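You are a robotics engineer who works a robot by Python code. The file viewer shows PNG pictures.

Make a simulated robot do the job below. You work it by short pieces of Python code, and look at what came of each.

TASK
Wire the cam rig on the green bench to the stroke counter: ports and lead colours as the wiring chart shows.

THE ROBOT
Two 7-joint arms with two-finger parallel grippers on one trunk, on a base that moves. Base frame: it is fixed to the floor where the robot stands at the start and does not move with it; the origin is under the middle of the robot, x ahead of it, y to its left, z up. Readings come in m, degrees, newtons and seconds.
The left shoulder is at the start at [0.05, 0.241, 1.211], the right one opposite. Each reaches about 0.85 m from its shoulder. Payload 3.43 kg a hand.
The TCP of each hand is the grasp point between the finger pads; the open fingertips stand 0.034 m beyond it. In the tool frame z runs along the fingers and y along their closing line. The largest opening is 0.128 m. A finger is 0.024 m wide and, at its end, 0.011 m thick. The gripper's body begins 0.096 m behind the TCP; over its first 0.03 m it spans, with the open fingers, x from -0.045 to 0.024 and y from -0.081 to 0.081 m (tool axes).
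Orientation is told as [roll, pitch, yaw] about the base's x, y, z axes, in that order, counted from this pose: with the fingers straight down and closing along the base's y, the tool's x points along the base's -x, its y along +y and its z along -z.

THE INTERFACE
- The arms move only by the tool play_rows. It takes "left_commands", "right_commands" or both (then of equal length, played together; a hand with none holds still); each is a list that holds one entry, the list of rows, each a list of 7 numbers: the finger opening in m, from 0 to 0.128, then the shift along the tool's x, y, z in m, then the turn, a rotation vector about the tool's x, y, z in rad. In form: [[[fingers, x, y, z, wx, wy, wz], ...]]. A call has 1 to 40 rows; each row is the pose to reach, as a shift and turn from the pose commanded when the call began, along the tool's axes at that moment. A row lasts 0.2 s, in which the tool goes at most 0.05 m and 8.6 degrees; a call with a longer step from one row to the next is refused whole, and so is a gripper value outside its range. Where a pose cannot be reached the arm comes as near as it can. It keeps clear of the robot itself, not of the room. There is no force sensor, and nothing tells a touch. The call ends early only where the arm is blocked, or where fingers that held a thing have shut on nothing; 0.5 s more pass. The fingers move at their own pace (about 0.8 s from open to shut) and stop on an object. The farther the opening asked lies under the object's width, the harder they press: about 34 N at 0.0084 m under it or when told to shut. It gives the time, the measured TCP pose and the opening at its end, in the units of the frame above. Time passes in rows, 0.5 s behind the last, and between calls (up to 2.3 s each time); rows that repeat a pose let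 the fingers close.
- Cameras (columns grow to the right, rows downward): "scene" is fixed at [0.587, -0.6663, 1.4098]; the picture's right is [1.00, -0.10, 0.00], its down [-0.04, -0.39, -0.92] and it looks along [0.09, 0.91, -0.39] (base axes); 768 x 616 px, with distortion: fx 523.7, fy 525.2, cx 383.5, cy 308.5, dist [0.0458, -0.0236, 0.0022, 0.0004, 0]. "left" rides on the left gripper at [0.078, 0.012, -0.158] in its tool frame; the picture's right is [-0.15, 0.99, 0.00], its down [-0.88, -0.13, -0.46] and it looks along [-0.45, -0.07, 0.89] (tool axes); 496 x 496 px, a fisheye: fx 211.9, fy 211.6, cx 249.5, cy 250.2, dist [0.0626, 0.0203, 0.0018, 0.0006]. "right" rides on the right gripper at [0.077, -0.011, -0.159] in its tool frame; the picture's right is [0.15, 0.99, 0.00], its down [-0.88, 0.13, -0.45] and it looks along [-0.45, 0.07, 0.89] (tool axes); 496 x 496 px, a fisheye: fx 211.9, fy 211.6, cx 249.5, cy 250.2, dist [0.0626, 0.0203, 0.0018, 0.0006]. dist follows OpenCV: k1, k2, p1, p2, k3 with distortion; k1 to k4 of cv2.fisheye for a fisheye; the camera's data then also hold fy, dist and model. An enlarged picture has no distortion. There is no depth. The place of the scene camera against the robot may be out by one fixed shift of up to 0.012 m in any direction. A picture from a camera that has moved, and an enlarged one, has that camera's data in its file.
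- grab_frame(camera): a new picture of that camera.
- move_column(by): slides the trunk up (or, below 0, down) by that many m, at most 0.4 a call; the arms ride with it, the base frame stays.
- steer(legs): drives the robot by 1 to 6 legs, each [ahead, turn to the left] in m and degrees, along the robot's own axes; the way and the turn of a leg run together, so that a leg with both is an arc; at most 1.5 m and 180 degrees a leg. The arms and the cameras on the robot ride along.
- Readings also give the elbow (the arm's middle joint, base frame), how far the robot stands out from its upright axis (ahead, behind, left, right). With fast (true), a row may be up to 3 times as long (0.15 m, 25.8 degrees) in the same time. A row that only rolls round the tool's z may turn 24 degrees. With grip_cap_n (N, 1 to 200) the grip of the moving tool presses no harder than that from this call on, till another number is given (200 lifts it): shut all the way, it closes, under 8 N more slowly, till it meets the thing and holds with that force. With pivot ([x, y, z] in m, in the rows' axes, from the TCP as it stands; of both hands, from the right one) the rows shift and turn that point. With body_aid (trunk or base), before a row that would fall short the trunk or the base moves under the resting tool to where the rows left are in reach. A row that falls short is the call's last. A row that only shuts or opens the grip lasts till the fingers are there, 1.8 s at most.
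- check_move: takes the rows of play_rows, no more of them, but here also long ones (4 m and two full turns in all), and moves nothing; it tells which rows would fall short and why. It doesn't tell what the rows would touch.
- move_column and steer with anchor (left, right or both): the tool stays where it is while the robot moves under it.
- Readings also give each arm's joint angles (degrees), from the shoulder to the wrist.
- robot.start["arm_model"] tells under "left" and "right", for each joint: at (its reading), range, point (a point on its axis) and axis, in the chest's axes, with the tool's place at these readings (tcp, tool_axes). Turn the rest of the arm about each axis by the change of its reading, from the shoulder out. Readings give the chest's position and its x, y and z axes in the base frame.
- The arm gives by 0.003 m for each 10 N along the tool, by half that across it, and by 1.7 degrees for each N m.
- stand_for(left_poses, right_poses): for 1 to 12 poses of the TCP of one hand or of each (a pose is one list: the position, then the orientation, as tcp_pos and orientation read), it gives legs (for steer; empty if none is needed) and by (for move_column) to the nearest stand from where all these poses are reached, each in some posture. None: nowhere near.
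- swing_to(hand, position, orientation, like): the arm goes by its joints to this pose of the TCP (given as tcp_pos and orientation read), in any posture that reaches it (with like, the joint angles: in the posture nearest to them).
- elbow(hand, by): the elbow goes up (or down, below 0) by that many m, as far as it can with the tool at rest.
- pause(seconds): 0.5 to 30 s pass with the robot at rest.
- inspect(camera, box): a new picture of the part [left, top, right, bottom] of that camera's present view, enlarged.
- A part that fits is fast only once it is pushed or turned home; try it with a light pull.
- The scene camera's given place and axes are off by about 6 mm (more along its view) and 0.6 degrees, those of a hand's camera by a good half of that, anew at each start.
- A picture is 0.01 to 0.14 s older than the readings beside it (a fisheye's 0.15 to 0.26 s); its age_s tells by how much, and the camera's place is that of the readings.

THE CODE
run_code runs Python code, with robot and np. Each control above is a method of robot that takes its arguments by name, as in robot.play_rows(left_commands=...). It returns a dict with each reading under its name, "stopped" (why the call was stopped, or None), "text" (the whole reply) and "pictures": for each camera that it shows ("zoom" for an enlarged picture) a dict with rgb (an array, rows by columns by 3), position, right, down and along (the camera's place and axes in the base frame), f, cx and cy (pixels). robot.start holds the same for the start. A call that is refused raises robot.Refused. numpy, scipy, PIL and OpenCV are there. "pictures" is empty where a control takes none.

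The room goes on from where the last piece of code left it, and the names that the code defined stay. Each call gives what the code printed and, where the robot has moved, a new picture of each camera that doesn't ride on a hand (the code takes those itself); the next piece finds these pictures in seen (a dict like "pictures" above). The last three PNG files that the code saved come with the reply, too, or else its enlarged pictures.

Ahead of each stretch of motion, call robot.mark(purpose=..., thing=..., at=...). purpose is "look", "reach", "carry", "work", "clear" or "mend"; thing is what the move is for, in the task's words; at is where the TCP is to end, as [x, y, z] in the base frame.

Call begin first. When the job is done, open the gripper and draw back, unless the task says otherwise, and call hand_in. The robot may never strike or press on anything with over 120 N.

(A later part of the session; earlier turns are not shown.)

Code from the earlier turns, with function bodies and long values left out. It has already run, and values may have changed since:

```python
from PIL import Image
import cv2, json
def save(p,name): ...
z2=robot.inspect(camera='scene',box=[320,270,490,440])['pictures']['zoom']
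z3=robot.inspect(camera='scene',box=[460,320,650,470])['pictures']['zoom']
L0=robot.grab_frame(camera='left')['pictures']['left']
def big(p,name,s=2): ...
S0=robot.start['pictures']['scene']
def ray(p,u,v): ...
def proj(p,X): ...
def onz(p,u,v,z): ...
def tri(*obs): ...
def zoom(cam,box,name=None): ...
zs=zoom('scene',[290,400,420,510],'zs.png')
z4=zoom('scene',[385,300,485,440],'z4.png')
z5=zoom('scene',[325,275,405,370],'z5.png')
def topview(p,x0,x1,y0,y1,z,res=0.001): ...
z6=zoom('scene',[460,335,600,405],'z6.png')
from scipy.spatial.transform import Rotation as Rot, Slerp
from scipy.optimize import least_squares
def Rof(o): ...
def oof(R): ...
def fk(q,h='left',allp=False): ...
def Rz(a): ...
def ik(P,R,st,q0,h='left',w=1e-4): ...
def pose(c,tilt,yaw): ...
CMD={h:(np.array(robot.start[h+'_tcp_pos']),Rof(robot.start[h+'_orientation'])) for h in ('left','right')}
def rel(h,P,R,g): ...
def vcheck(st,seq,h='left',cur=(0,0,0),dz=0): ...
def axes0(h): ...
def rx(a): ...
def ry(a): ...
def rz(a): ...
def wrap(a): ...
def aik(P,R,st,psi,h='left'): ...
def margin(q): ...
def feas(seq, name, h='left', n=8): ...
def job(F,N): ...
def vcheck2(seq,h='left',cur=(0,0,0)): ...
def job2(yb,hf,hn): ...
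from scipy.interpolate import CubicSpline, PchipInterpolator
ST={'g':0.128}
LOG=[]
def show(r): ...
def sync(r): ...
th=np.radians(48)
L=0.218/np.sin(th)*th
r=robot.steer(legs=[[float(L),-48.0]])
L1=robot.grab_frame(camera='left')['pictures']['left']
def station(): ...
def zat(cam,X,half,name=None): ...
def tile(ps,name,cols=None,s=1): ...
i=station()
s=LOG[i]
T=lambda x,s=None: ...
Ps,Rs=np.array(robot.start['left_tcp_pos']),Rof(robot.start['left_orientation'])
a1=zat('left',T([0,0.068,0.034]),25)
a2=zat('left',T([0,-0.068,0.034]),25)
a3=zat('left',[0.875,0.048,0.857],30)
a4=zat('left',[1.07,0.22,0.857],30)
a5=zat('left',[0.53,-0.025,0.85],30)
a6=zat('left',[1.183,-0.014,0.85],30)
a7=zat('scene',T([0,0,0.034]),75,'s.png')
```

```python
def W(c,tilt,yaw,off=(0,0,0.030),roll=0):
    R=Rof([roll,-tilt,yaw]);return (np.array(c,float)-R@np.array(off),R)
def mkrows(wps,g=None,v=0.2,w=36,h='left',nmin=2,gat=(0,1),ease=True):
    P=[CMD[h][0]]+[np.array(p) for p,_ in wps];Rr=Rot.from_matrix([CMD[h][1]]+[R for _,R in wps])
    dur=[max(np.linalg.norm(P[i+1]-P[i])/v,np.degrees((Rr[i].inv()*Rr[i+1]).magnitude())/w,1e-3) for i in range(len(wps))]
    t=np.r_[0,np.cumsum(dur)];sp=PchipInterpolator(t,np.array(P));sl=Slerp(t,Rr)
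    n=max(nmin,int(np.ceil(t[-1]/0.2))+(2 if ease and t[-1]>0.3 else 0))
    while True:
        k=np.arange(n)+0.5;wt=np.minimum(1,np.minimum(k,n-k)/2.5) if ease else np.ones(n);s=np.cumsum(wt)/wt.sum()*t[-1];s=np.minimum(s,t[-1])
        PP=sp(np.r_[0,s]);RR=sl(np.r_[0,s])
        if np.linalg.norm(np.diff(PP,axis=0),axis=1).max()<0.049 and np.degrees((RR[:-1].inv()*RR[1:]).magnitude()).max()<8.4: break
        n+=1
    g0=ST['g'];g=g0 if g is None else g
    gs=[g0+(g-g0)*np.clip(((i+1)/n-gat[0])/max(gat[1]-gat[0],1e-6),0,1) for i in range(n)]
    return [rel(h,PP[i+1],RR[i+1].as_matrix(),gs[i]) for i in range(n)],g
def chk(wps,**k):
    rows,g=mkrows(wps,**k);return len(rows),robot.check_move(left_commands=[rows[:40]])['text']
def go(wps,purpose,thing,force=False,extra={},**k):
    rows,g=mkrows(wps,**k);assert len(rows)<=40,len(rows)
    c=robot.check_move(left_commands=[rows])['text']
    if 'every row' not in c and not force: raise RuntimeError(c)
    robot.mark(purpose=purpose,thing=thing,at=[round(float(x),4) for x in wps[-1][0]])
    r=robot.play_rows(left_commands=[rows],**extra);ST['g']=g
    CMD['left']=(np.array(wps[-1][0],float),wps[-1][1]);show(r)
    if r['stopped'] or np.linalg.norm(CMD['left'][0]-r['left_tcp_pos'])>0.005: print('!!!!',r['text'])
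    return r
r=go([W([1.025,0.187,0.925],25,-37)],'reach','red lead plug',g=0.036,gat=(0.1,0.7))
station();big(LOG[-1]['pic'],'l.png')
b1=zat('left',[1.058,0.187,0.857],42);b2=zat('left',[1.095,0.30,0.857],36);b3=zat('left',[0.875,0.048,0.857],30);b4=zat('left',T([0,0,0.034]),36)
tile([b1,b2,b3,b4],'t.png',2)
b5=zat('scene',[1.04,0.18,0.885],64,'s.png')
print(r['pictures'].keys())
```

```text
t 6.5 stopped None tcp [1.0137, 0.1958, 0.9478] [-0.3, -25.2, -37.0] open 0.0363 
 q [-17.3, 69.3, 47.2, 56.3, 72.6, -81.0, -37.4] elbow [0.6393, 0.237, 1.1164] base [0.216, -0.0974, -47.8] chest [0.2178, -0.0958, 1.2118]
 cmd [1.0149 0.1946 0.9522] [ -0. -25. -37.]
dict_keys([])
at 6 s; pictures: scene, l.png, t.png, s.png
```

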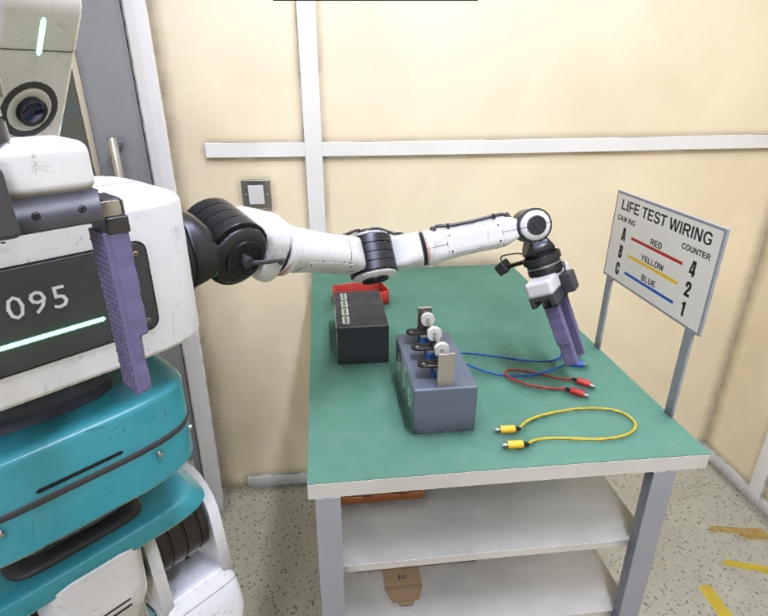

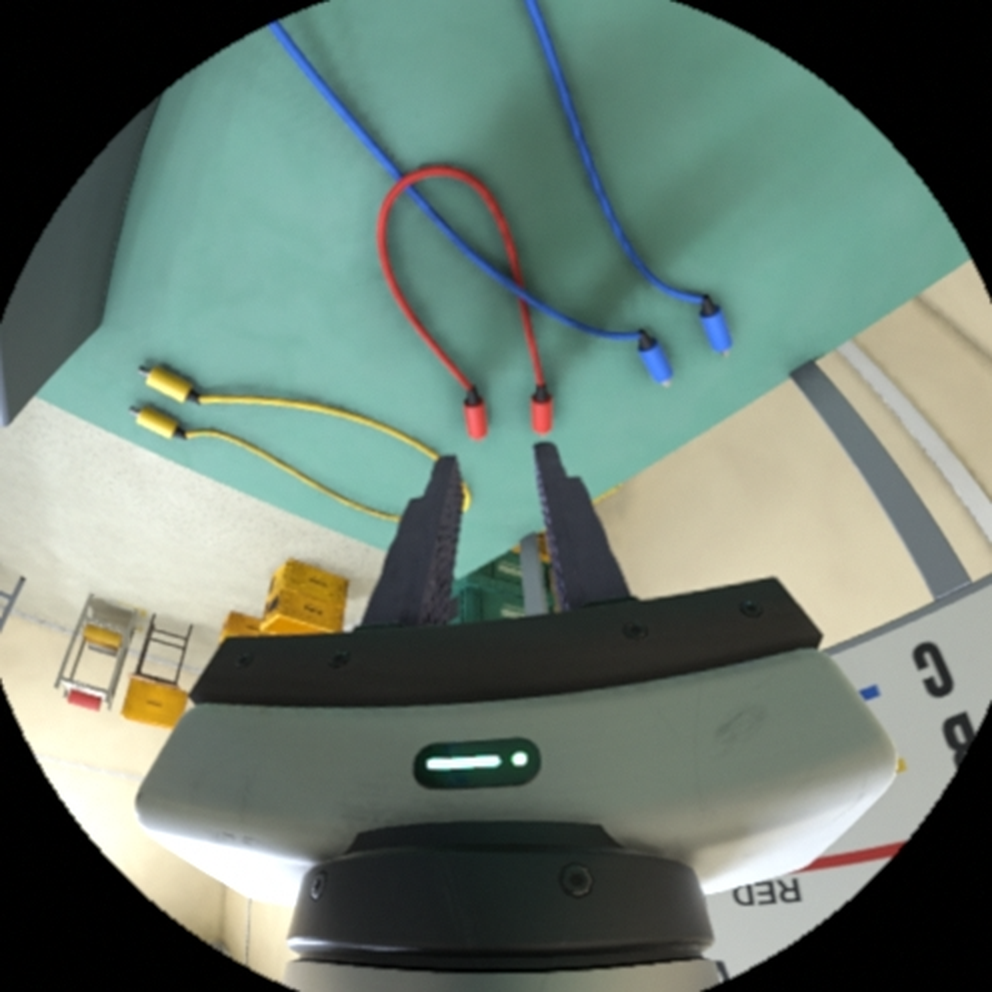

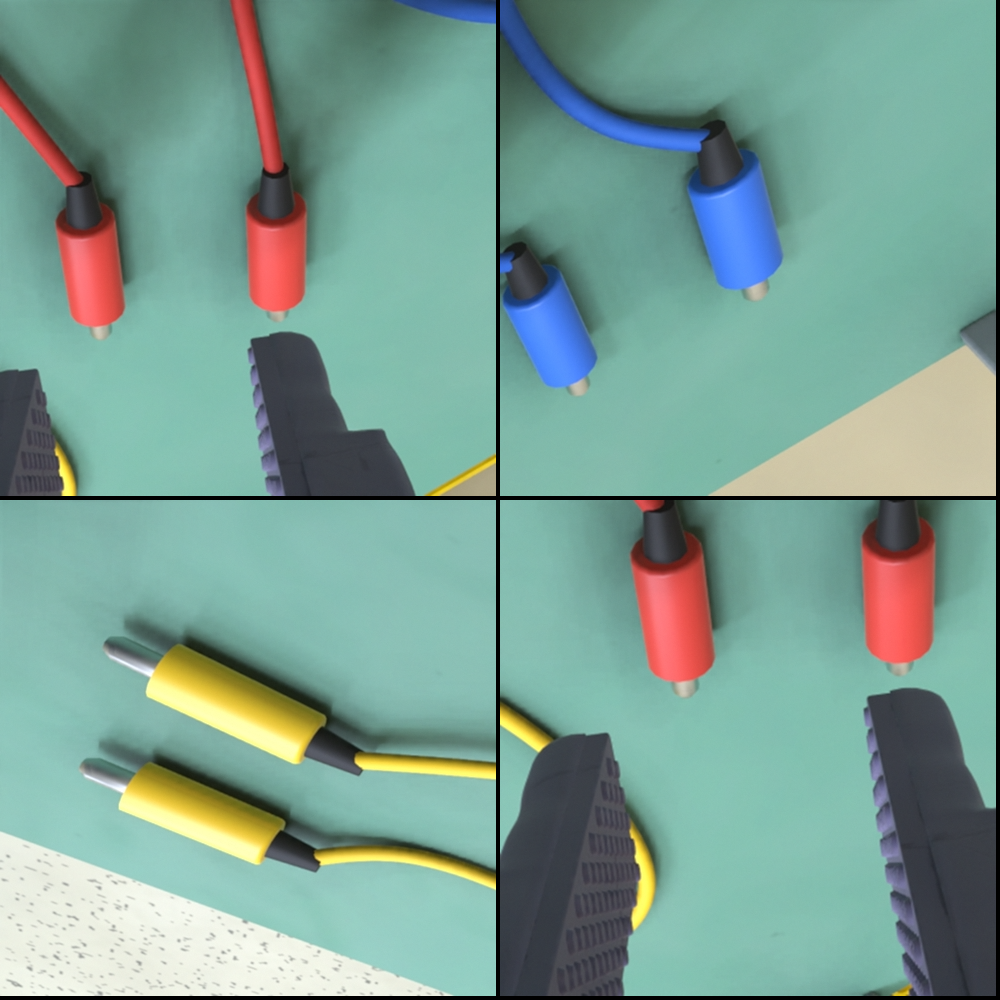

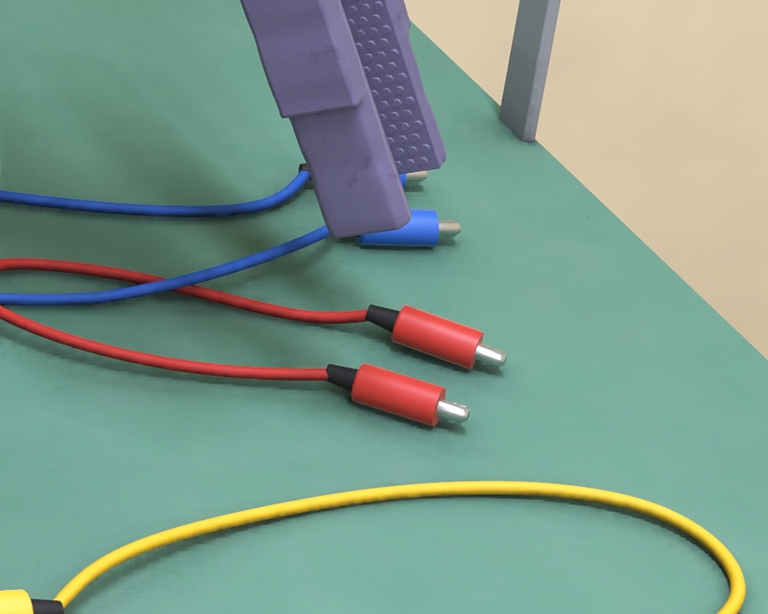

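```python
def cmask(p,col):
    hsv=cv2.cvtColor(np.asarray(p['rgb']).astype(np.uint8),cv2.COLOR_RGB2HSV).astype(int);H,S,V=hsv[...,0],hsv[...,1],hsv[...,2]
    a=np.asarray(p['rgb']).astype(int);R,G,B=a[...,0],a[...,1],a[...,2]
    if col=='r': return (R-G>22)&(R-B>22)
    if col=='y': return (R-B>55)&(G-B>55)&(R>G-25)&(S>100)
    if col=='b': return (B-G>30)&(B-R>55)
def centroid(p,col,uv,k):
    m=cv2.morphologyEx(cmask(p,col).astype(np.uint8),cv2.MORPH_OPEN,cv2.getStructuringElement(cv2.MORPH_ELLIPSE,(k,k)))
    n,lab,st,ce=cv2.connectedComponentsWithStats(m);i=1+np.argmin(np.linalg.norm(ce[1:]-uv,axis=1))
    h=cv2.convexHull(np.argwhere(lab==i)[:,::-1].astype(np.float32).copy());M=cv2.moments(h);return np.array([M['m10']/M['m00'],M['m01']/M['m00']])
for z in (z2,z3,z4,z5,z6,zs,S0): z['cam']='scene'
OBS=[]  # (picture, name or ('tool',xyz), uv, sigma m)
for z,d in ((z3,dict(b1=(455,145),b2=(476,181),r1=(502,257),r2=(476,296),y1=(194,445),y2=(225,507))),(a3,dict(y1=(213,227),y2=(132,318))),(a4,dict(r2=(272,440),r1=(307,432),b2=(374,386),b1=(414,357))),(b1,dict(r2=(90,265),r1=(276,250))),(b2,dict(b1=(235,220),b2=(50,325))),(b3,dict(y1=(236,203),y2=(202,313)))):
    for n,uv in d.items():
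        c=centroid(z,n[0],uv,3);print(n,uv,c.round(1));OBS.append((z,n,c,0.0005 if z is not a4 else 0.0012))
OBS+=[(zs,'c1',(114,470),0.001),(a5,'c1',(209,304),0.001),(a6,'c2',(197,239),0.001),(S0,'c2',(709.5,454),0.002)]
FT=[(a1,1,1,(207,181)),(a1,-1,1,(208,377)),(a2,1,-1,(281,178)),(a2,-1,-1,(337,359)),(b4,1,-1,(108,233)),(b4,1,1,(368,196)),(a7,1,1,(591,152)),(a7,-1,1,(680,191)),(a7,-1,-1,(243,470)),(b5,-1,1,(439,168))]
CAMP=np.array([0.078,0.012,-0.158]);CAMR=np.array([[-0.146,0.9893,0],[-0.880,-0.130,-0.457],[-0.452,-0.067,0.8895]]).T
u_,_,vt=np.linalg.svd(CAMR);CAMR=u_@vt
def axes(p): return np.stack([p['right'],p['down'],p['along']],1)
def lray(p,uv): return axes(p).T@ray(p,*uv)[1]
def rv(x): return cv2.Rodrigues(np.array(x,float))[0]
def stpose(s):
    R2=axes(s['pic'])@CAMR.T;R=Rot.from_matrix([s['R'],R2]).mean().as_matrix()
    return (s['P']+s['pic']['position']-R@CAMP)/2,R
CAL={}
def ba(verbose=True,cons=None):
    names=sorted({o[1] for o in OBS});ns=len(LOG);SP=[stpose(s) for s in LOG]
    X0=[]
    for n in names:
        ob=[(o[0],*o[2]) for o in OBS if o[1]==n];X0.append(CAL['X'][n] if n in CAL.get('X',{}) else tri(*ob)[0] if len(ob)>1 else onz(*ob[0],0.88))
    X0=np.array(X0);lr=[lray(o[0],o[2]) for o in OBS];lf=[lray(o[0],o[3]) for o in FT]
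    def unpack(x):
        sp=[(SP[i][0]+x[15+6*i:18+6*i],rv(x[18+6*i:21+6*i])@SP[i][1]) for i in range(ns)]
        return (CAMP+x[0:3],rv(x[3:6])@CAMR),(S0['position']+x[6:9],rv(x[9:12])@axes(S0)),sp,X0+x[15+6*ns:].reshape(-1,3)
    def f(x,det=False):
        hc,sc,sp,X=unpack(x);res=[];dd=[]
        cams=[(P+R@hc[0],R@hc[1]) for P,R in sp]
        def e(p,l,Y):
            o,A=sc if p['cam']=='scene' else cams[p['st']];return np.cross(A@l,Y-o)
        for o,l in zip(OBS,lr): v=e(o[0],l,X[names.index(o[1])]);res.append(v/o[3]);dd.append((o[1],o[0]['cam'][0],o[0].get('st'),round(1000*np.linalg.norm(v),1)))
        for o,l in zip(FT,lf):
            P,R=sp[o[0]['st']];v=e(o[0],l,P+R@np.array([o[1]*(0.012+x[12]),o[2]*(LOG[o[0]['st']]['g']/2+x[13]),0.034+x[14]]));res.append(v/(0.0004 if o[0]['cam']=='left' else 0.0007));dd.append(('ft',o[0]['cam'][0],o[0]['st'],round(1000*np.linalg.norm(v),1)))
        if det: return dd
        res+=[x[0:3]/0.003,x[3:6]/0.005,x[6:9]/0.008,x[9:12]/0.01,x[12:15]/0.0006]
        for i in range(ns): res+=[x[15+6*i:18+6*i]/0.0005,x[18+6*i:21+6*i]/0.0013]
        res.append(x[15+6*ns:]/0.1)
        if cons: res.append(np.array(cons(dict(zip(names,X)))))
        return np.concatenate(res)
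    s=least_squares(f,np.zeros(15+6*ns+3*len(names)),x_scale=0.001,loss='soft_l1',f_scale=2)
    hc,sc,sp,X=unpack(s.x);CAL.update(hc=hc,sc=sc,sp=sp,X=dict(zip(names,X)))
    if verbose:
        print('hand',s.x[:3],np.degrees(s.x[3:6]),'scene',s.x[6:9],np.degrees(s.x[9:12]),'ft',s.x[12:15]);print([d for d in f(s.x,True) if d[3]>0.6])
        sd=np.sqrt(np.diag(np.linalg.inv(s.jac.T@s.jac)))[15+6*ns:].reshape(-1,3)
        for n,x,e in zip(names,X,sd): print(n,x,(e*1000).round(1))
        print('last station',sp[-1][0],oof(sp[-1][1]),'minus cmd',sp[-1][0]-LOG[-1]['cP'])
def cons(X):
    zs_=np.array([X[n][2] for n in ('r1','r2','b1','b2','y1','y2')]);return list((zs_-zs_.mean())/0.0004)+[(X['c1'][2]-X['c2'][2])/0.0005]
ba(cons=cons)
print(LOG[1]['P'],stpose(LOG[1])[0])
print('post top',tri((z4,472,231),(a4,217,322)))
```

```text
b1 (455, 145) [454.3 143.8]
b2 (476, 181) [475.1 180.5]
r1 (502, 257) [501.4 255.4]
r2 (476, 296) [474.9 294.8]
y1 (194, 445) [193.5 445.3]
y2 (225, 507) [224.2 506.5]
y1 (213, 227) [213.4 227.3]
y2 (132, 318) [131.6 317.4]
r2 (272, 440) [271.9 441.3]
r1 (307, 432) [306.1 432.1]
b2 (374, 386) [374.8 387.1]
b1 (414, 357) [414.5 357.7]
r2 (90, 265) [ 91.  264.5]
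r1 (276, 250) [276.3 250.3]
b1 (235, 220) [236.  220.8]
b2 (50, 325) [ 50.2 327.9]
y1 (236, 203) [239.3 202.4]
y2 (202, 313) [205.3 311.4]
hand [ 0.0039  0.0002 -0.0028] [-0.1507  0.1012  0.1457] scene [-0.0056  0.0047 -0.0031] [-0.1986  0.1419  0.2482] ft [-0.0002  0.0008 -0.    ]
[('r1', 'l', 1, np.float64(0.7)), ('c2', 's', None, np.float64(2.0))]
b1 [1.0817 0.3122 0.8564] [1.  0.9 1. ]
b2 [1.0758 0.2724 0.8565] [1.  0.8 1. ]
c1 [ 0.5223 -0.0305  0.8497] [1.2 1.8 2.3]
c2 [ 1.1697 -0.0138  0.8496] [3.2 1.5 2.3]
r1 [1.0569 0.1987 0.8569] [0.9 0.8 1. ]
r2 [1.0296 0.1673 0.8564] [0.8 0.8 0.9]
y1 [0.8608 0.0658 0.8562] [0.7 0.8 0.9]
y2 [0.8608 0.0248 0.8561] [0.8 0.8 0.9]
last station [1.0137 0.1954 0.9484] [ -0.3296 -25.2167 -36.9413] minus cmd [-0.0012  0.0008 -0.0038]
[1.0137 0.1958 0.9478] [1.0139 0.1955 0.9486]
post top (array([0.7699, 0.0801, 1.0011]), [0.0073, 0.0073])
at 6 s; pictures: none, as the robot has not moved
```

```python
def spose(i):
    return CAL['sp'][i] if i<len(CAL['sp']) else stpose(LOG[i])
def fix(p,tool=False):
    q=dict(p)
    if p['cam']=='scene':
        o,A=CAL['sc']
        if tool: P,R=spose(p['st']);o,A=R.T@(o-P),R.T@A
    else:
        P,R=(np.zeros(3),np.eye(3)) if tool else spose(p['st']);o,A=P+R@CAL['hc'][0],R@CAL['hc'][1]
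    q['position']=o;q['right'],q['down'],q['along']=A.T;return q
def projm(p,X):
    c=(np.array(X)-p['position'])@axes(p);return np.stack([p['cx']+p['f']*c[:,0]/c[:,2],p['cy']+p['f']*c[:,1]/c[:,2]],1)
def circ(c,d,r,n=48):
    a=np.cross(d,[0.01,0.02,1]);a/=np.linalg.norm(a);b=np.cross(d,a);t=np.linspace(0,2*np.pi,n,endpoint=False)
    return c+r*(np.outer(np.cos(t),a)+np.outer(np.sin(t),b))
def dvec(yaw,el=0): y,e=np.radians([yaw,el]);return np.array([np.cos(y)*np.cos(e),np.sin(y)*np.cos(e),np.sin(e)])
def blob(p,col,uv,k=3):
    m=cv2.morphologyEx(cmask(p,col).astype(np.uint8),cv2.MORPH_OPEN,cv2.getStructuringElement(cv2.MORPH_ELLIPSE,(k,k)))
    n,lab,st,ce=cv2.connectedComponentsWithStats(m);d=np.linalg.norm(ce[1:]-uv,axis=1)+1e4*(st[1:,4]<150);i=1+np.argmin(d);return np.argwhere(lab==i)[:,::-1].astype(float)
DIRS=np.stack([np.cos(np.radians(np.arange(0,360,4))),np.sin(np.radians(np.arange(0,360,4)))])
PR,PL=0.007,0.027
def cylpts(c,d,r,L): return np.vstack([circ(c+d*s*(L/2-a),d,r-b) for s in (1,-1) for a,b in ((0,0.0005),(0.0005,0))])
def fitplug(ps,col,c0,yaw0,size=False,zs=0.0005,els=1.0,z0=0.8565,el0=0,k=3):
    ps=[fix(p) for p in ps];sup=[(blob(p,col,proj(p,c0),k)@DIRS).max(0) for p in ps]
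    def f(x):
        c=np.array(c0)+x[:3]/1000;d=dvec(yaw0+x[3],el0+x[4]);X=cylpts(c,d,PR+x[5]/1000,PL+x[6]/1000);res=[]
        for i,(p,s) in enumerate(zip(ps,sup)):
            sc=((c-p['position'])@p['along'])/p['f']*1000;o=x[7+3*i:10+3*i]
            res+=[(((projm(p,X)+o[:2]/sc)@DIRS).max(0)+o[2]-s)*sc/0.4,o[:2]/(0.7 if p['cam']=='scene' else 0.1),[o[2]/0.5]]
        return np.concatenate(res+[[(c[2]-z0)/zs,x[4]/els,x[5]/(1 if size else .02),x[6]/(2 if size else .02)]])
    s=least_squares(f,np.zeros(7+3*len(ps)),loss='soft_l1',diff_step=None);x=s.x
    c=np.array(c0)+x[:3]/1000
    print('plug',c,'yaw %.1f el %.1f r %.2f L %.2f'%(yaw0+x[3],el0+x[4],PR*1000+x[5],PL*1000+x[6]),'off',x[7:].round(2),'rms',np.sqrt(np.mean(s.fun**2)).round(2));return c,yaw0+x[3],el0+x[4]
X=CAL['X']
fitplug([b1,b4,b5],'r',X['r2'],-37,True,0.005,5);fitplug([b1,b4,b5],'r',X['r1'],-37,True,0.005,5)
fitplug([b3,a3,z3],'y',X['y1'],180,True,0.005,5);fitplug([b3,a3,z3],'y',X['y2'],180,True,0.005,5)
fitplug([b2,z6],'b',X['b1'],-5,True,0.005,5);fitplug([b2,z6],'b',X['b2'],-5,True,0.005,5)
print('tip',onz(fix(b5),470,415,0.8565),onz(fix(b3),104,145,0.8565),onz(fix(z3),141,448,0.8565),'boot',onz(fix(b3),361,263,0.8565))
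```

```text
plug [1.0303 0.1669 0.8567] yaw -41.3 el -0.2 r 6.40 L 26.15 off [ 0.01 -0.   -0.02  0.    0.01  0.07 -1.01  0.42 -0.13] rms 0.45
plug [1.0572 0.1983 0.8579] yaw -39.3 el -4.6 r 6.40 L 26.04 off [-0.01  0.   -0.02  0.02  0.01  0.05 -0.86  0.66 -0.19] rms 0.46
plug [0.861  0.0658 0.8557] yaw 178.5 el -1.7 r 6.06 L 25.55 off [ 0.04  0.4  -0.14 -0.07 -0.22  0.43  0.02 -0.26 -0.13] rms 0.9
plug [0.861  0.0248 0.8555] yaw 178.8 el -1.7 r 6.08 L 25.52 off [ 0.04  0.43 -0.34 -0.07 -0.19  0.39 -0.1  -0.26  0.14] rms 0.91
plug [1.0815 0.3119 0.857 ] yaw -8.0 el -0.0 r 6.49 L 25.71 off [ 0.01  0.01 -0.05 -0.31  0.34 -0.62] rms 0.47
plug [1.0758 0.2722 0.857 ] yaw -8.2 el -0.3 r 6.51 L 25.61 off [ 0.01  0.01 -0.05 -0.39  0.41 -0.48] rms 0.49
tip [1.0467 0.1524 0.8565] [0.8388 0.0645 0.8565] [0.8383 0.0653 0.8565] boot [0.8835 0.0657 0.8565]
at 6 s; pictures: none, as the robot has not moved
```

```python
PR,PL=0.0065,0.026;ZT=0.850
def bias():
    P,R=spose(len(LOG)-1);s=LOG[-1];F=np.array([0,0,0.034])
    return (P+R@F)-(s['cP']+s['cR']@F),R@s['cR'].T
def WF(F,tilt,yaw,b=None,roll=0):
    return W(np.array(F)-(0 if b is None else b),tilt,yaw,off=(0,0,0.034),roll=roll)
def graspF(c,yaw,tilt,cl=0.0015,back=0.0015):
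    F=np.array(c)-back*dvec(yaw);F[2]=ZT+cl+0.012*abs(np.sin(np.radians(tilt)));return F
b,_=bias();print(b)
F=graspF([1.0303,0.1669,0],-41.3,15);print(F)
r=go([WF(F+[0,0,0.022],15,-41.3,b),WF(F,15,-41.3,b)],'reach','red lead plug',g=0.030,v=0.08,gat=(0,0.3))
def looktip(half=36,sh=50):
    station();zl=zat('left',T([0,0,0.034]),half);zc=zat('scene',T([0,0,0.028]),sh);tile([zl,zc],'t.png');P,R=spose(len(LOG)-1);print('F',P+R@[0,0,0.034],oof(R).round(2),'bias',bias()[0]);return zl,zc
c1,c2=looktip()
```

```text
[-0.0012  0.0006 -0.0037]
[1.0292 0.1679 0.8546]
t 8.1 stopped None tcp [1.0246, 0.1742, 0.8885] [0.0, -14.9, -41.5] open 0.0301 
 q [15.7, 73.2, 2.0, 39.6, 75.9, -77.7, -42.9] elbow [0.6814, 0.1959, 1.1325] base [0.216, -0.0974, -47.8] chest [0.2178, -0.0957, 1.2118]
 cmd [1.0238 0.1731 0.8912] [  0.  -15.  -41.3]
F [1.0311 0.1682 0.8557] [  0.07 -14.85 -41.55] bias [ 0.0008  0.0009 -0.0027]
at 8 s; pictures: scene, t.png
```

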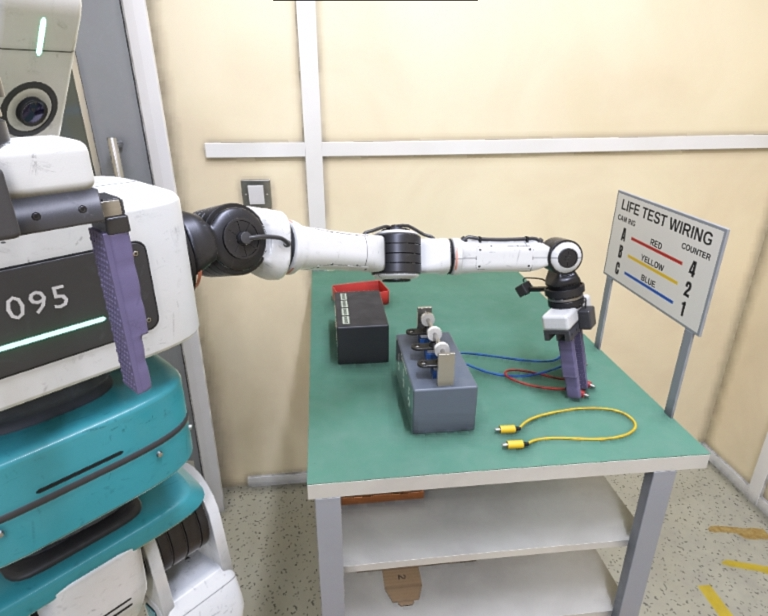

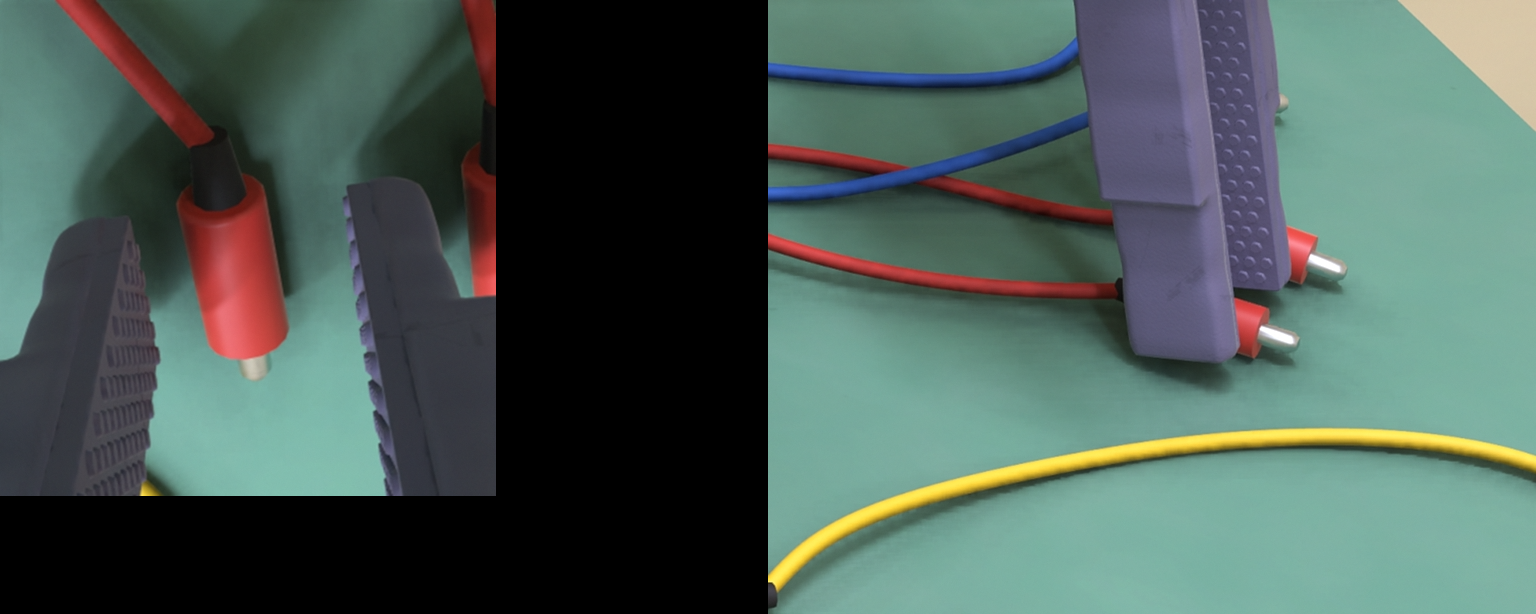

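```python
OBS.append((c1,'r2',centroid(c1,'r',(232,270),3),0.0005))
FT+=[(c1,1,-1,(128,216)),(c1,1,1,(347,185))]
ba(cons=cons)
c,yw,el=fitplug([c1],'r',CAL['X']['r2'],-41,zs=0.005)
P,R=spose(len(LOG)-1);print('in tool',R.T@(c-P),R.T@dvec(yw,el),'F',P+R@[0,0,0.034])
```

```text
hand [ 0.0037  0.0003 -0.0031] [-0.1277  0.1749  0.1403] scene [-0.0052  0.0044 -0.0033] [-0.1514  0.2116  0.2677] ft [-0.0002  0.0009 -0.0001]
[('r1', 'l', 1, np.float64(0.7)), ('c2', 's', None, np.float64(2.1))]
b1 [1.0812 0.3125 0.8564] [1.  0.8 1. ]
b2 [1.0753 0.2727 0.8564] [0.9 0.8 1. ]
c1 [ 0.5218 -0.0302  0.8497] [1.2 1.8 2.3]
c2 [ 1.1688 -0.0137  0.8497] [3.2 1.5 2.3]
r1 [1.0564 0.199  0.8568] [0.8 0.7 1. ]
r2 [1.029  0.1677 0.8563] [0.7 0.6 0.9]
y1 [0.8604 0.0661 0.8562] [0.7 0.7 0.9]
y2 [0.8604 0.0251 0.8561] [0.7 0.7 0.9]
last station [1.0249 0.1738 0.8888] [  0.067  -14.8512 -41.5481] minus cmd [ 0.0011  0.0007 -0.0024]
plug [1.03   0.1665 0.8541] yaw -41.3 el 0.1 r 6.50 L 26.00 off [-0.   -0.   -0.22] rms 0.4
in tool [ 0.0005 -0.0021  0.0357] [-0.9671  0.0046  0.2543] F [1.0314 0.168  0.8559]
at 8 s; pictures: none, as the robot has not moved
```

```python
def grip(d,thing,dyaw=0):
    P=CMD['left'][0]+np.array(d);R=Rz(dyaw)@CMD['left'][1]
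    if dyaw: P=P+(CMD['left'][1]-R)@[0,0,0.034]
    rows=[rel('left',P,R,ST['g']-0.005),rel('left',P,R,0.0),rel('left',P,R,0.0)]
    robot.mark(purpose='reach',thing=thing,at=[round(float(x),4) for x in P])
    r=robot.play_rows(left_commands=[rows]);CMD['left']=(P,R);ST['g']=0.0;show(r);return r
R=CMD['left'][1]
r=grip(-0.002*dvec(-41.3)-0.0015*R[:,1]+[0,0,-0.0015],'red lead plug')
d1,d2=looktip()
```

```text
t 9.6 stopped None tcp [1.0228, 0.1739, 0.8879] [0.1, -14.9, -41.5] open 0.011 
 q [12.1, 73.7, 3.9, 41.4, 77.1, -77.2, -42.0] elbow [0.6765, 0.1984, 1.1304] base [0.216, -0.0974, -47.8] chest [0.2178, -0.0958, 1.2118]
 cmd [1.0213 0.1733 0.8897] [  0.  -15.  -41.3]
F [1.0287 0.1686 0.8553] [  0.09 -14.85 -41.51] bias [ 0.0008  0.0011 -0.0015]
at 10 s; pictures: scene, t.png
```

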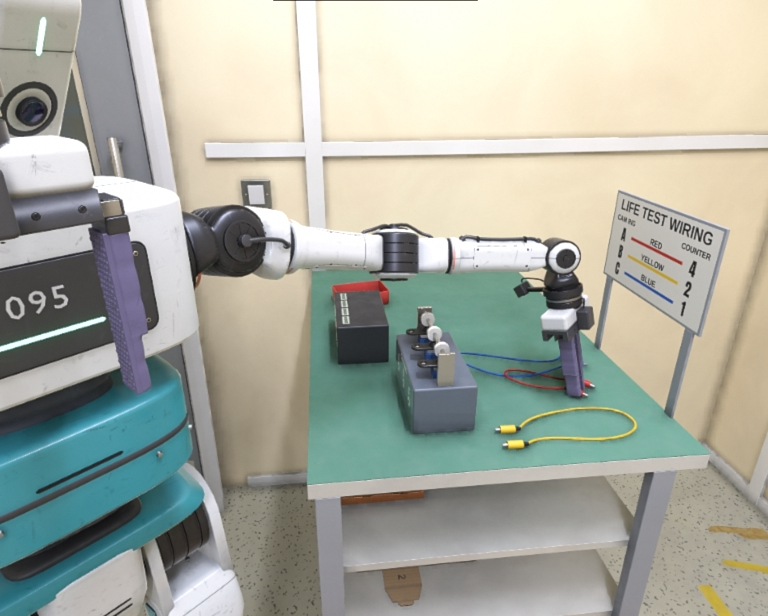

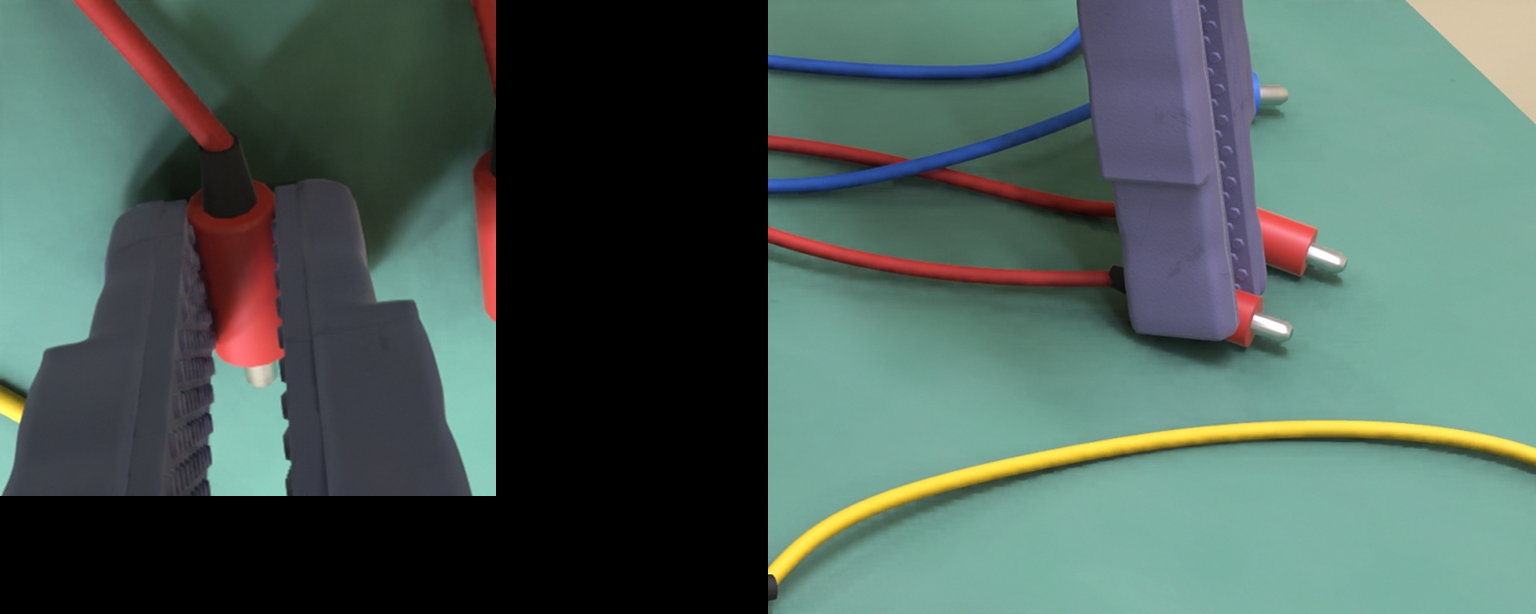

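```python
pic=dict(LOG[1]['pic']);pic['cam']='left';pic['st']=1;pic=fix(pic)
tr=np.array([onz(pic,u/2,v/2,0.854) for u,v in [(472,389),(440,355),(410,318),(388,275),(381,230),(390,195),(410,177),(440,171),(475,183),(500,215),(515,262),(527,320),(541,387)]]);print(tr,np.linalg.norm(np.diff(tr,axis=0),axis=1).sum())
wp=[WF([1.02,0.18,0.92],15,-40),WF([0.965,0.26,1.04],15,-30),WF([0.945,0.285,1.175],15,-20)]
print(chk(wp,v=0.12))
r=go(wp,'carry','red lead',v=0.12)
station();big(LOG[-1]['pic'],'l.png');e1=zoom('scene',[420,160,660,420],'s.png')
```

```text
[[1.014  0.1807 0.854 ]
 [0.9845 0.1864 0.854 ]
 [0.9577 0.1938 0.854 ]
 [0.9346 0.2058 0.854 ]
 [0.9184 0.2219 0.854 ]
 [0.9116 0.2375 0.854 ]
 [0.9133 0.2494 0.854 ]
 [0.9213 0.2598 0.854 ]
 [0.936  0.2662 0.854 ]
 [0.9542 0.2634 0.854 ]
 [0.9759 0.2522 0.854 ]
 [1.0039 0.2343 0.854 ]
 [1.0433 0.2099 0.854 ]] 0.2873481591631926
(17, 'every row is in reach')
t 14.7 stopped None tcp [0.9375, 0.2905, 1.2066] [0.0, -15.1, -20.0] open 0.011 
 q [24.2, 122.4, -38.7, 46.5, 126.0, -89.5, -29.0] elbow [0.5958, 0.2444, 1.3598] base [0.216, -0.0974, -47.8] chest [0.2178, -0.0958, 1.2117]
 cmd [0.9367 0.288  1.2078] [  0. -15. -20.]
at 15 s; pictures: scene, l.png, s.png
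```

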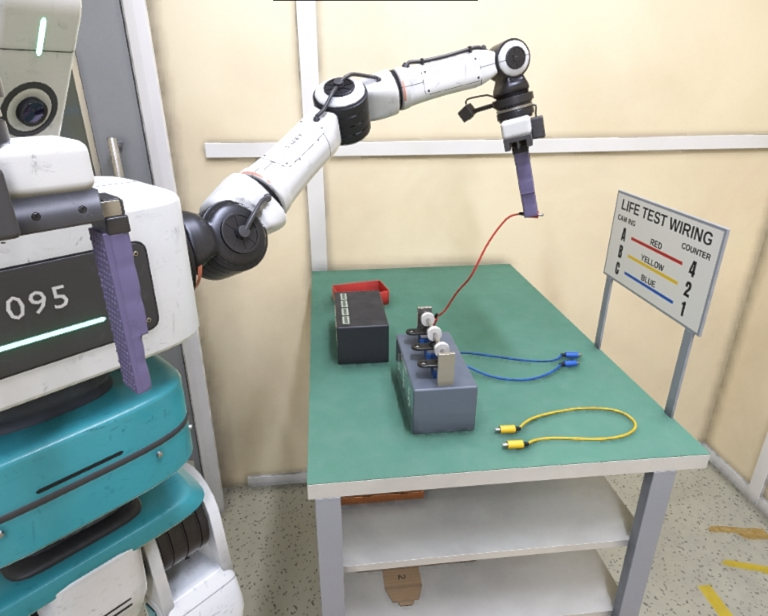

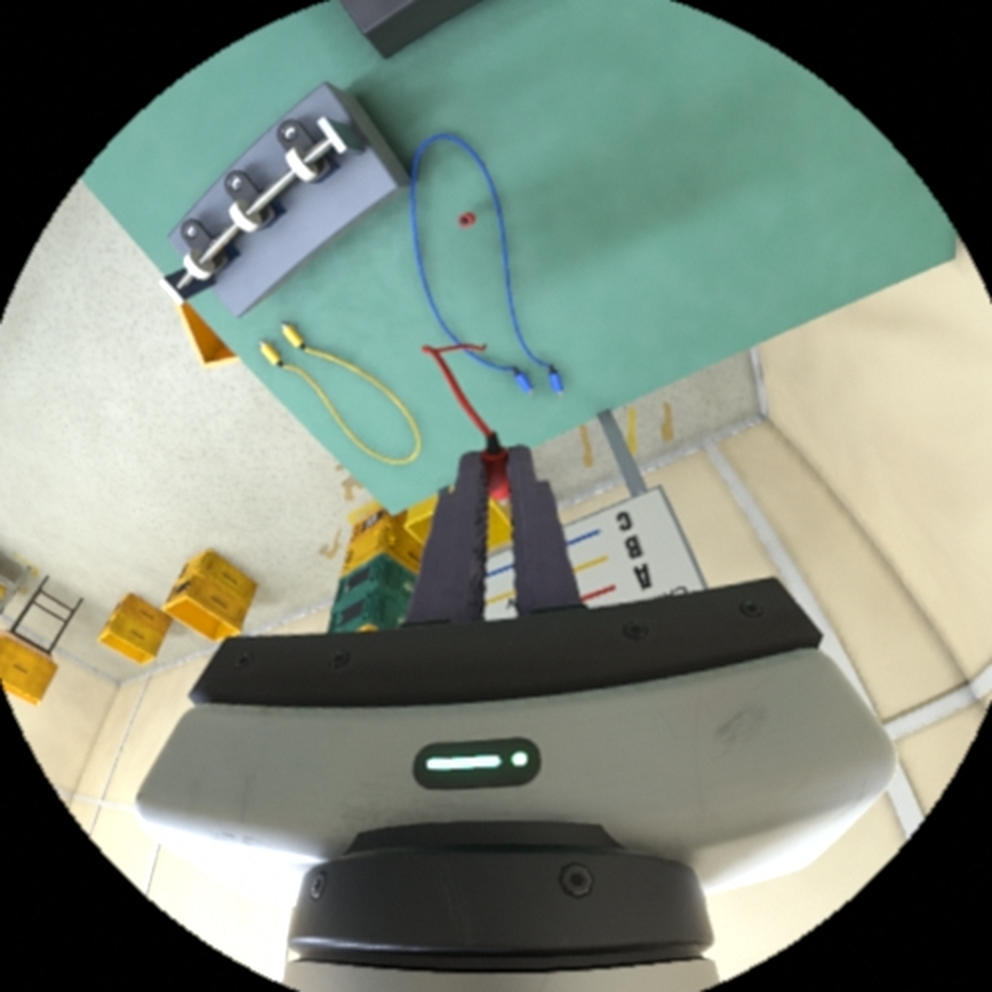

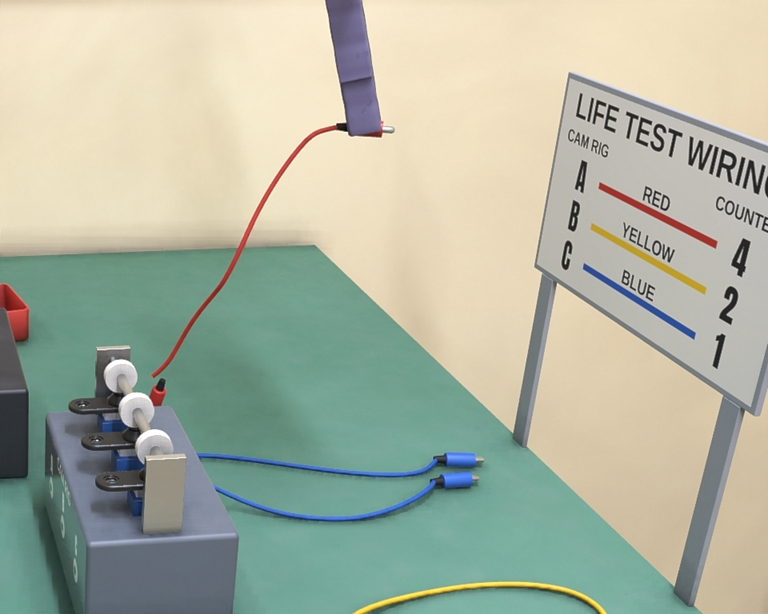

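```python
L2=robot.grab_frame(camera='left');print(L2['text']);big(L2['pictures']['left'],'l.png');e1=zoom('scene',[420,160,660,420],'s.png')
e2=zat('left',T([0,0,0.034]),30);e3=zat('scene',T([0,0,0.03]),40);tile([e2,e3],'t.png')
def pF(F,tilt,yaw):
    P,R=WF(F,tilt,yaw);return list(P)+[0,-tilt,yaw]
def cur(): r=ST['r'];return (r['chest position'][0],r['chest position'][1],r['robot x, y, heading'][2])
def sth(h): c=cur();return (c[0],c[1],h,ST['r']['chest position'][2])
for hn in (-30,-26,-20,-14):
    N=sth(hn)
    red=[('',pF([0.9,0.33,1.26],15,-10),sth(-47.8)),('',pF([0.78,0.36,1.3],15,0),N),('',pF([0.68,0.31,1.3],15,0),N),('dn',pF([0.66,0.15,1.19],15,0),N),('',pF([0.66,0.2,1.0],15,0),N),('A',pF([0.66,0.245,0.895],15,0),N),('',pF([0.685,0.245,0.895],15,0),N),('r1',pF([0.6,0.1,0.857],0,-60),N),('p4',pF([0.545,0.365,0.895],0,0),N)]
    yel=[('',pose([0.67,0.245,1.03],3,-30),N),('',pose([0.8,0.12,1.05],0,-120),N),('y1',pose([0.862,0.066,0.857],0,-182),N),('',pose([0.8,0.03,0.98],0,-100),N),('',pose([0.69,0.06,0.97],0,-30),N),('B',pose([0.66,0.183,0.895],0,0),N),('',pose([0.69,0.1,1.03],0,-70),N),('y2',pose([0.862,0.025,0.857],0,-182),N),('',pose([0.7,0.05,1.05],0,-70),N),('',pose([0.62,0.25,1.02],0,-20),N),('p2',pose([0.54,0.458,0.895],0,0),N)]
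    print(hn,vcheck2(red+yel,cur=cur()))
```

```text
taken
-30 every row is in reach
-26 left hand would fall short: row 12, 13, 17, 18 (row 12: joint 2, 7 at its end (1 is at the shoulder); short by 0.024 m and 35.0 degrees; another posture of the arm reaches the last pose; with body_aid the robot looks for a place from which the rows are in reach)
-20 left hand would fall short: row 12, 13, 17, 18 (row 12: joint 2, 7 at its end (1 is at the shoulder); short by 0.028 m and 40.0 degrees; another posture of the arm reaches the last pose; with body_aid the robot looks for a place from which the rows are in reach)
-14 left hand would fall short: row 12, 13, 17, 18 (row 12: joint 1, 2 at its end (1 is at the shoulder); short by 0.059 m and 83.0 degrees; another posture of the arm reaches the last pose; with body_aid the robot looks for a place from which the rows are in reach)
at 20 s; pictures: scene, l.png, s.png, t.png
```

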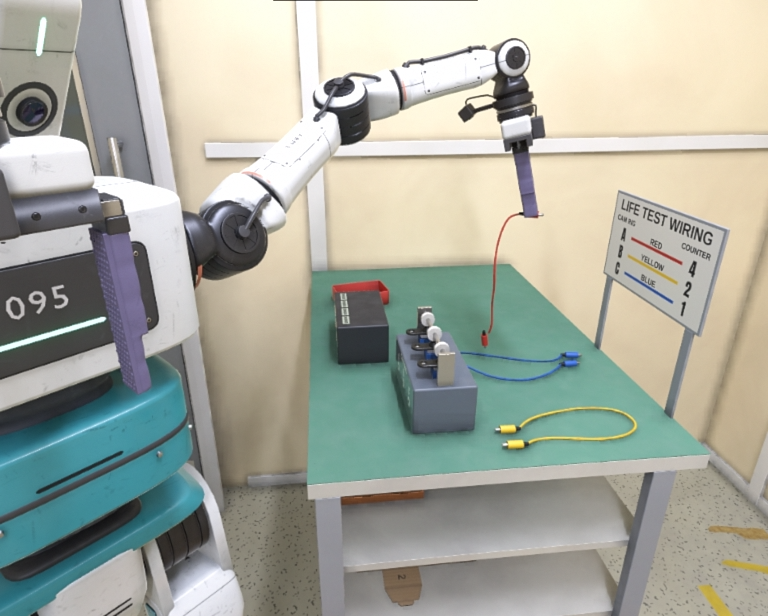

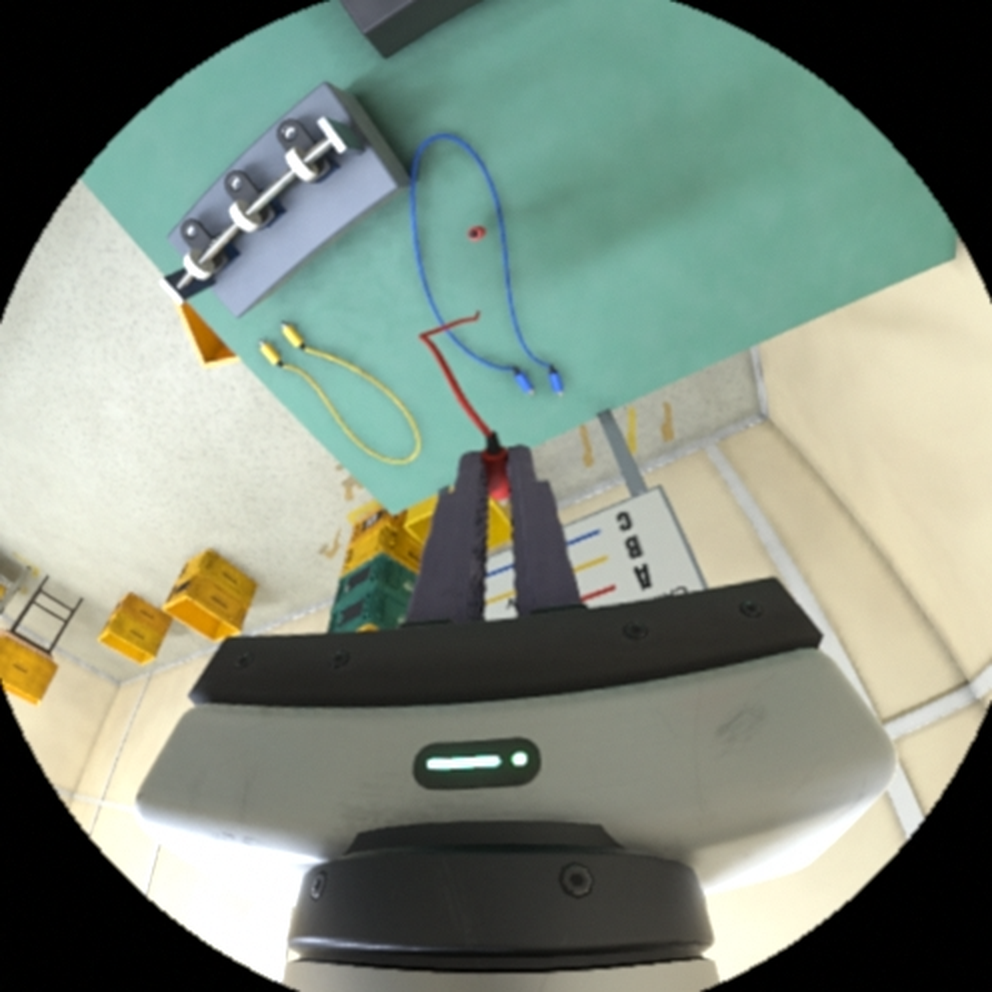

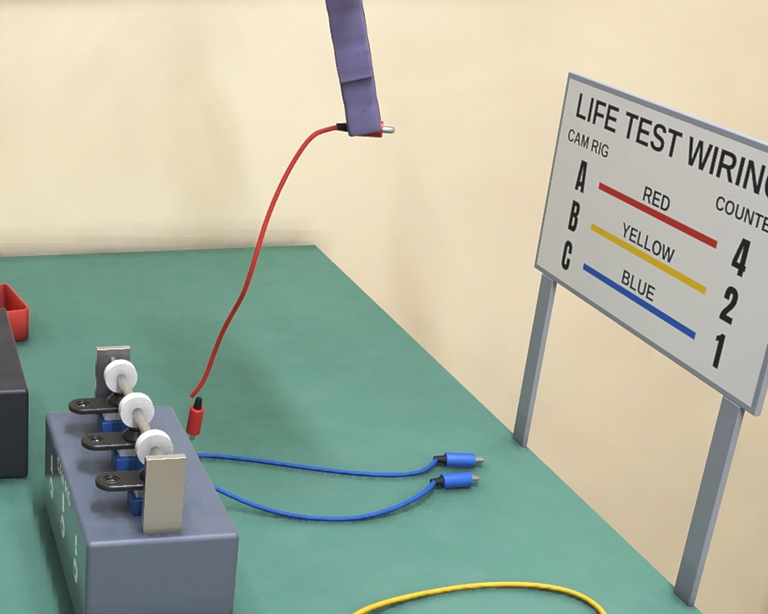

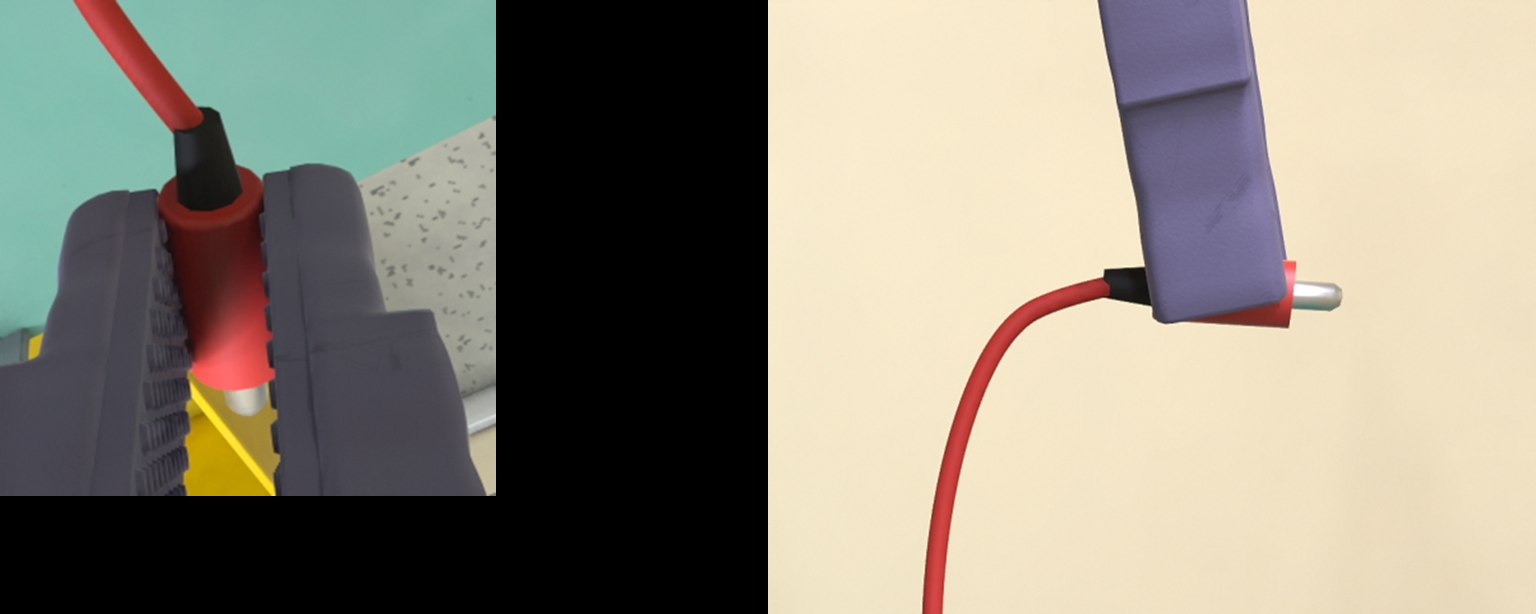

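```python
FT+=[(e2,1,-1,(157,190)),(e2,1,1,(265,173))]
print('tip',tri((fix(e2,True),249,405),(fix(e3,True),574,297)),'boot',tri((fix(e2,True),197,125),(fix(e3,True),336,281)))
robot.mark(purpose='carry',thing='red lead',at=[0.9375,0.29,1.207])
r=robot.steer(legs=[[0,16.8]],anchor='left');sync(r);show(r)
station();big(LOG[-1]['pic'],'l.png');e1=zoom('scene',[420,160,660,420],'s.png')
P,R=stpose(LOG[-1]);CMD['left']=(P,R);LOG[-1]['cP']=P;LOG[-1]['cR']=R
```

```text
tip (array([-0.0226,  0.0001,  0.0391]), [0.0009, 0.0009]) boot (array([0.0206, 0.0001, 0.0266]), [0.0006, 0.0006])
t 23.3 stopped None tcp [0.9341, 0.2929, 1.2062] [0.0, -15.0, -19.5] open 0.011 
 q [-22.9, 125.8, 0.5, 39.5, 137.3, -86.6, -27.6] elbow [0.5877, 0.2561, 1.3708] base [0.2186, -0.0994, -30.8] chest [0.218, -0.0981, 1.2109]
 cmd [0.9341 0.2929 1.2062] [ -0.  -15.  -19.5]
at 24 s; pictures: scene, l.png, s.png
```

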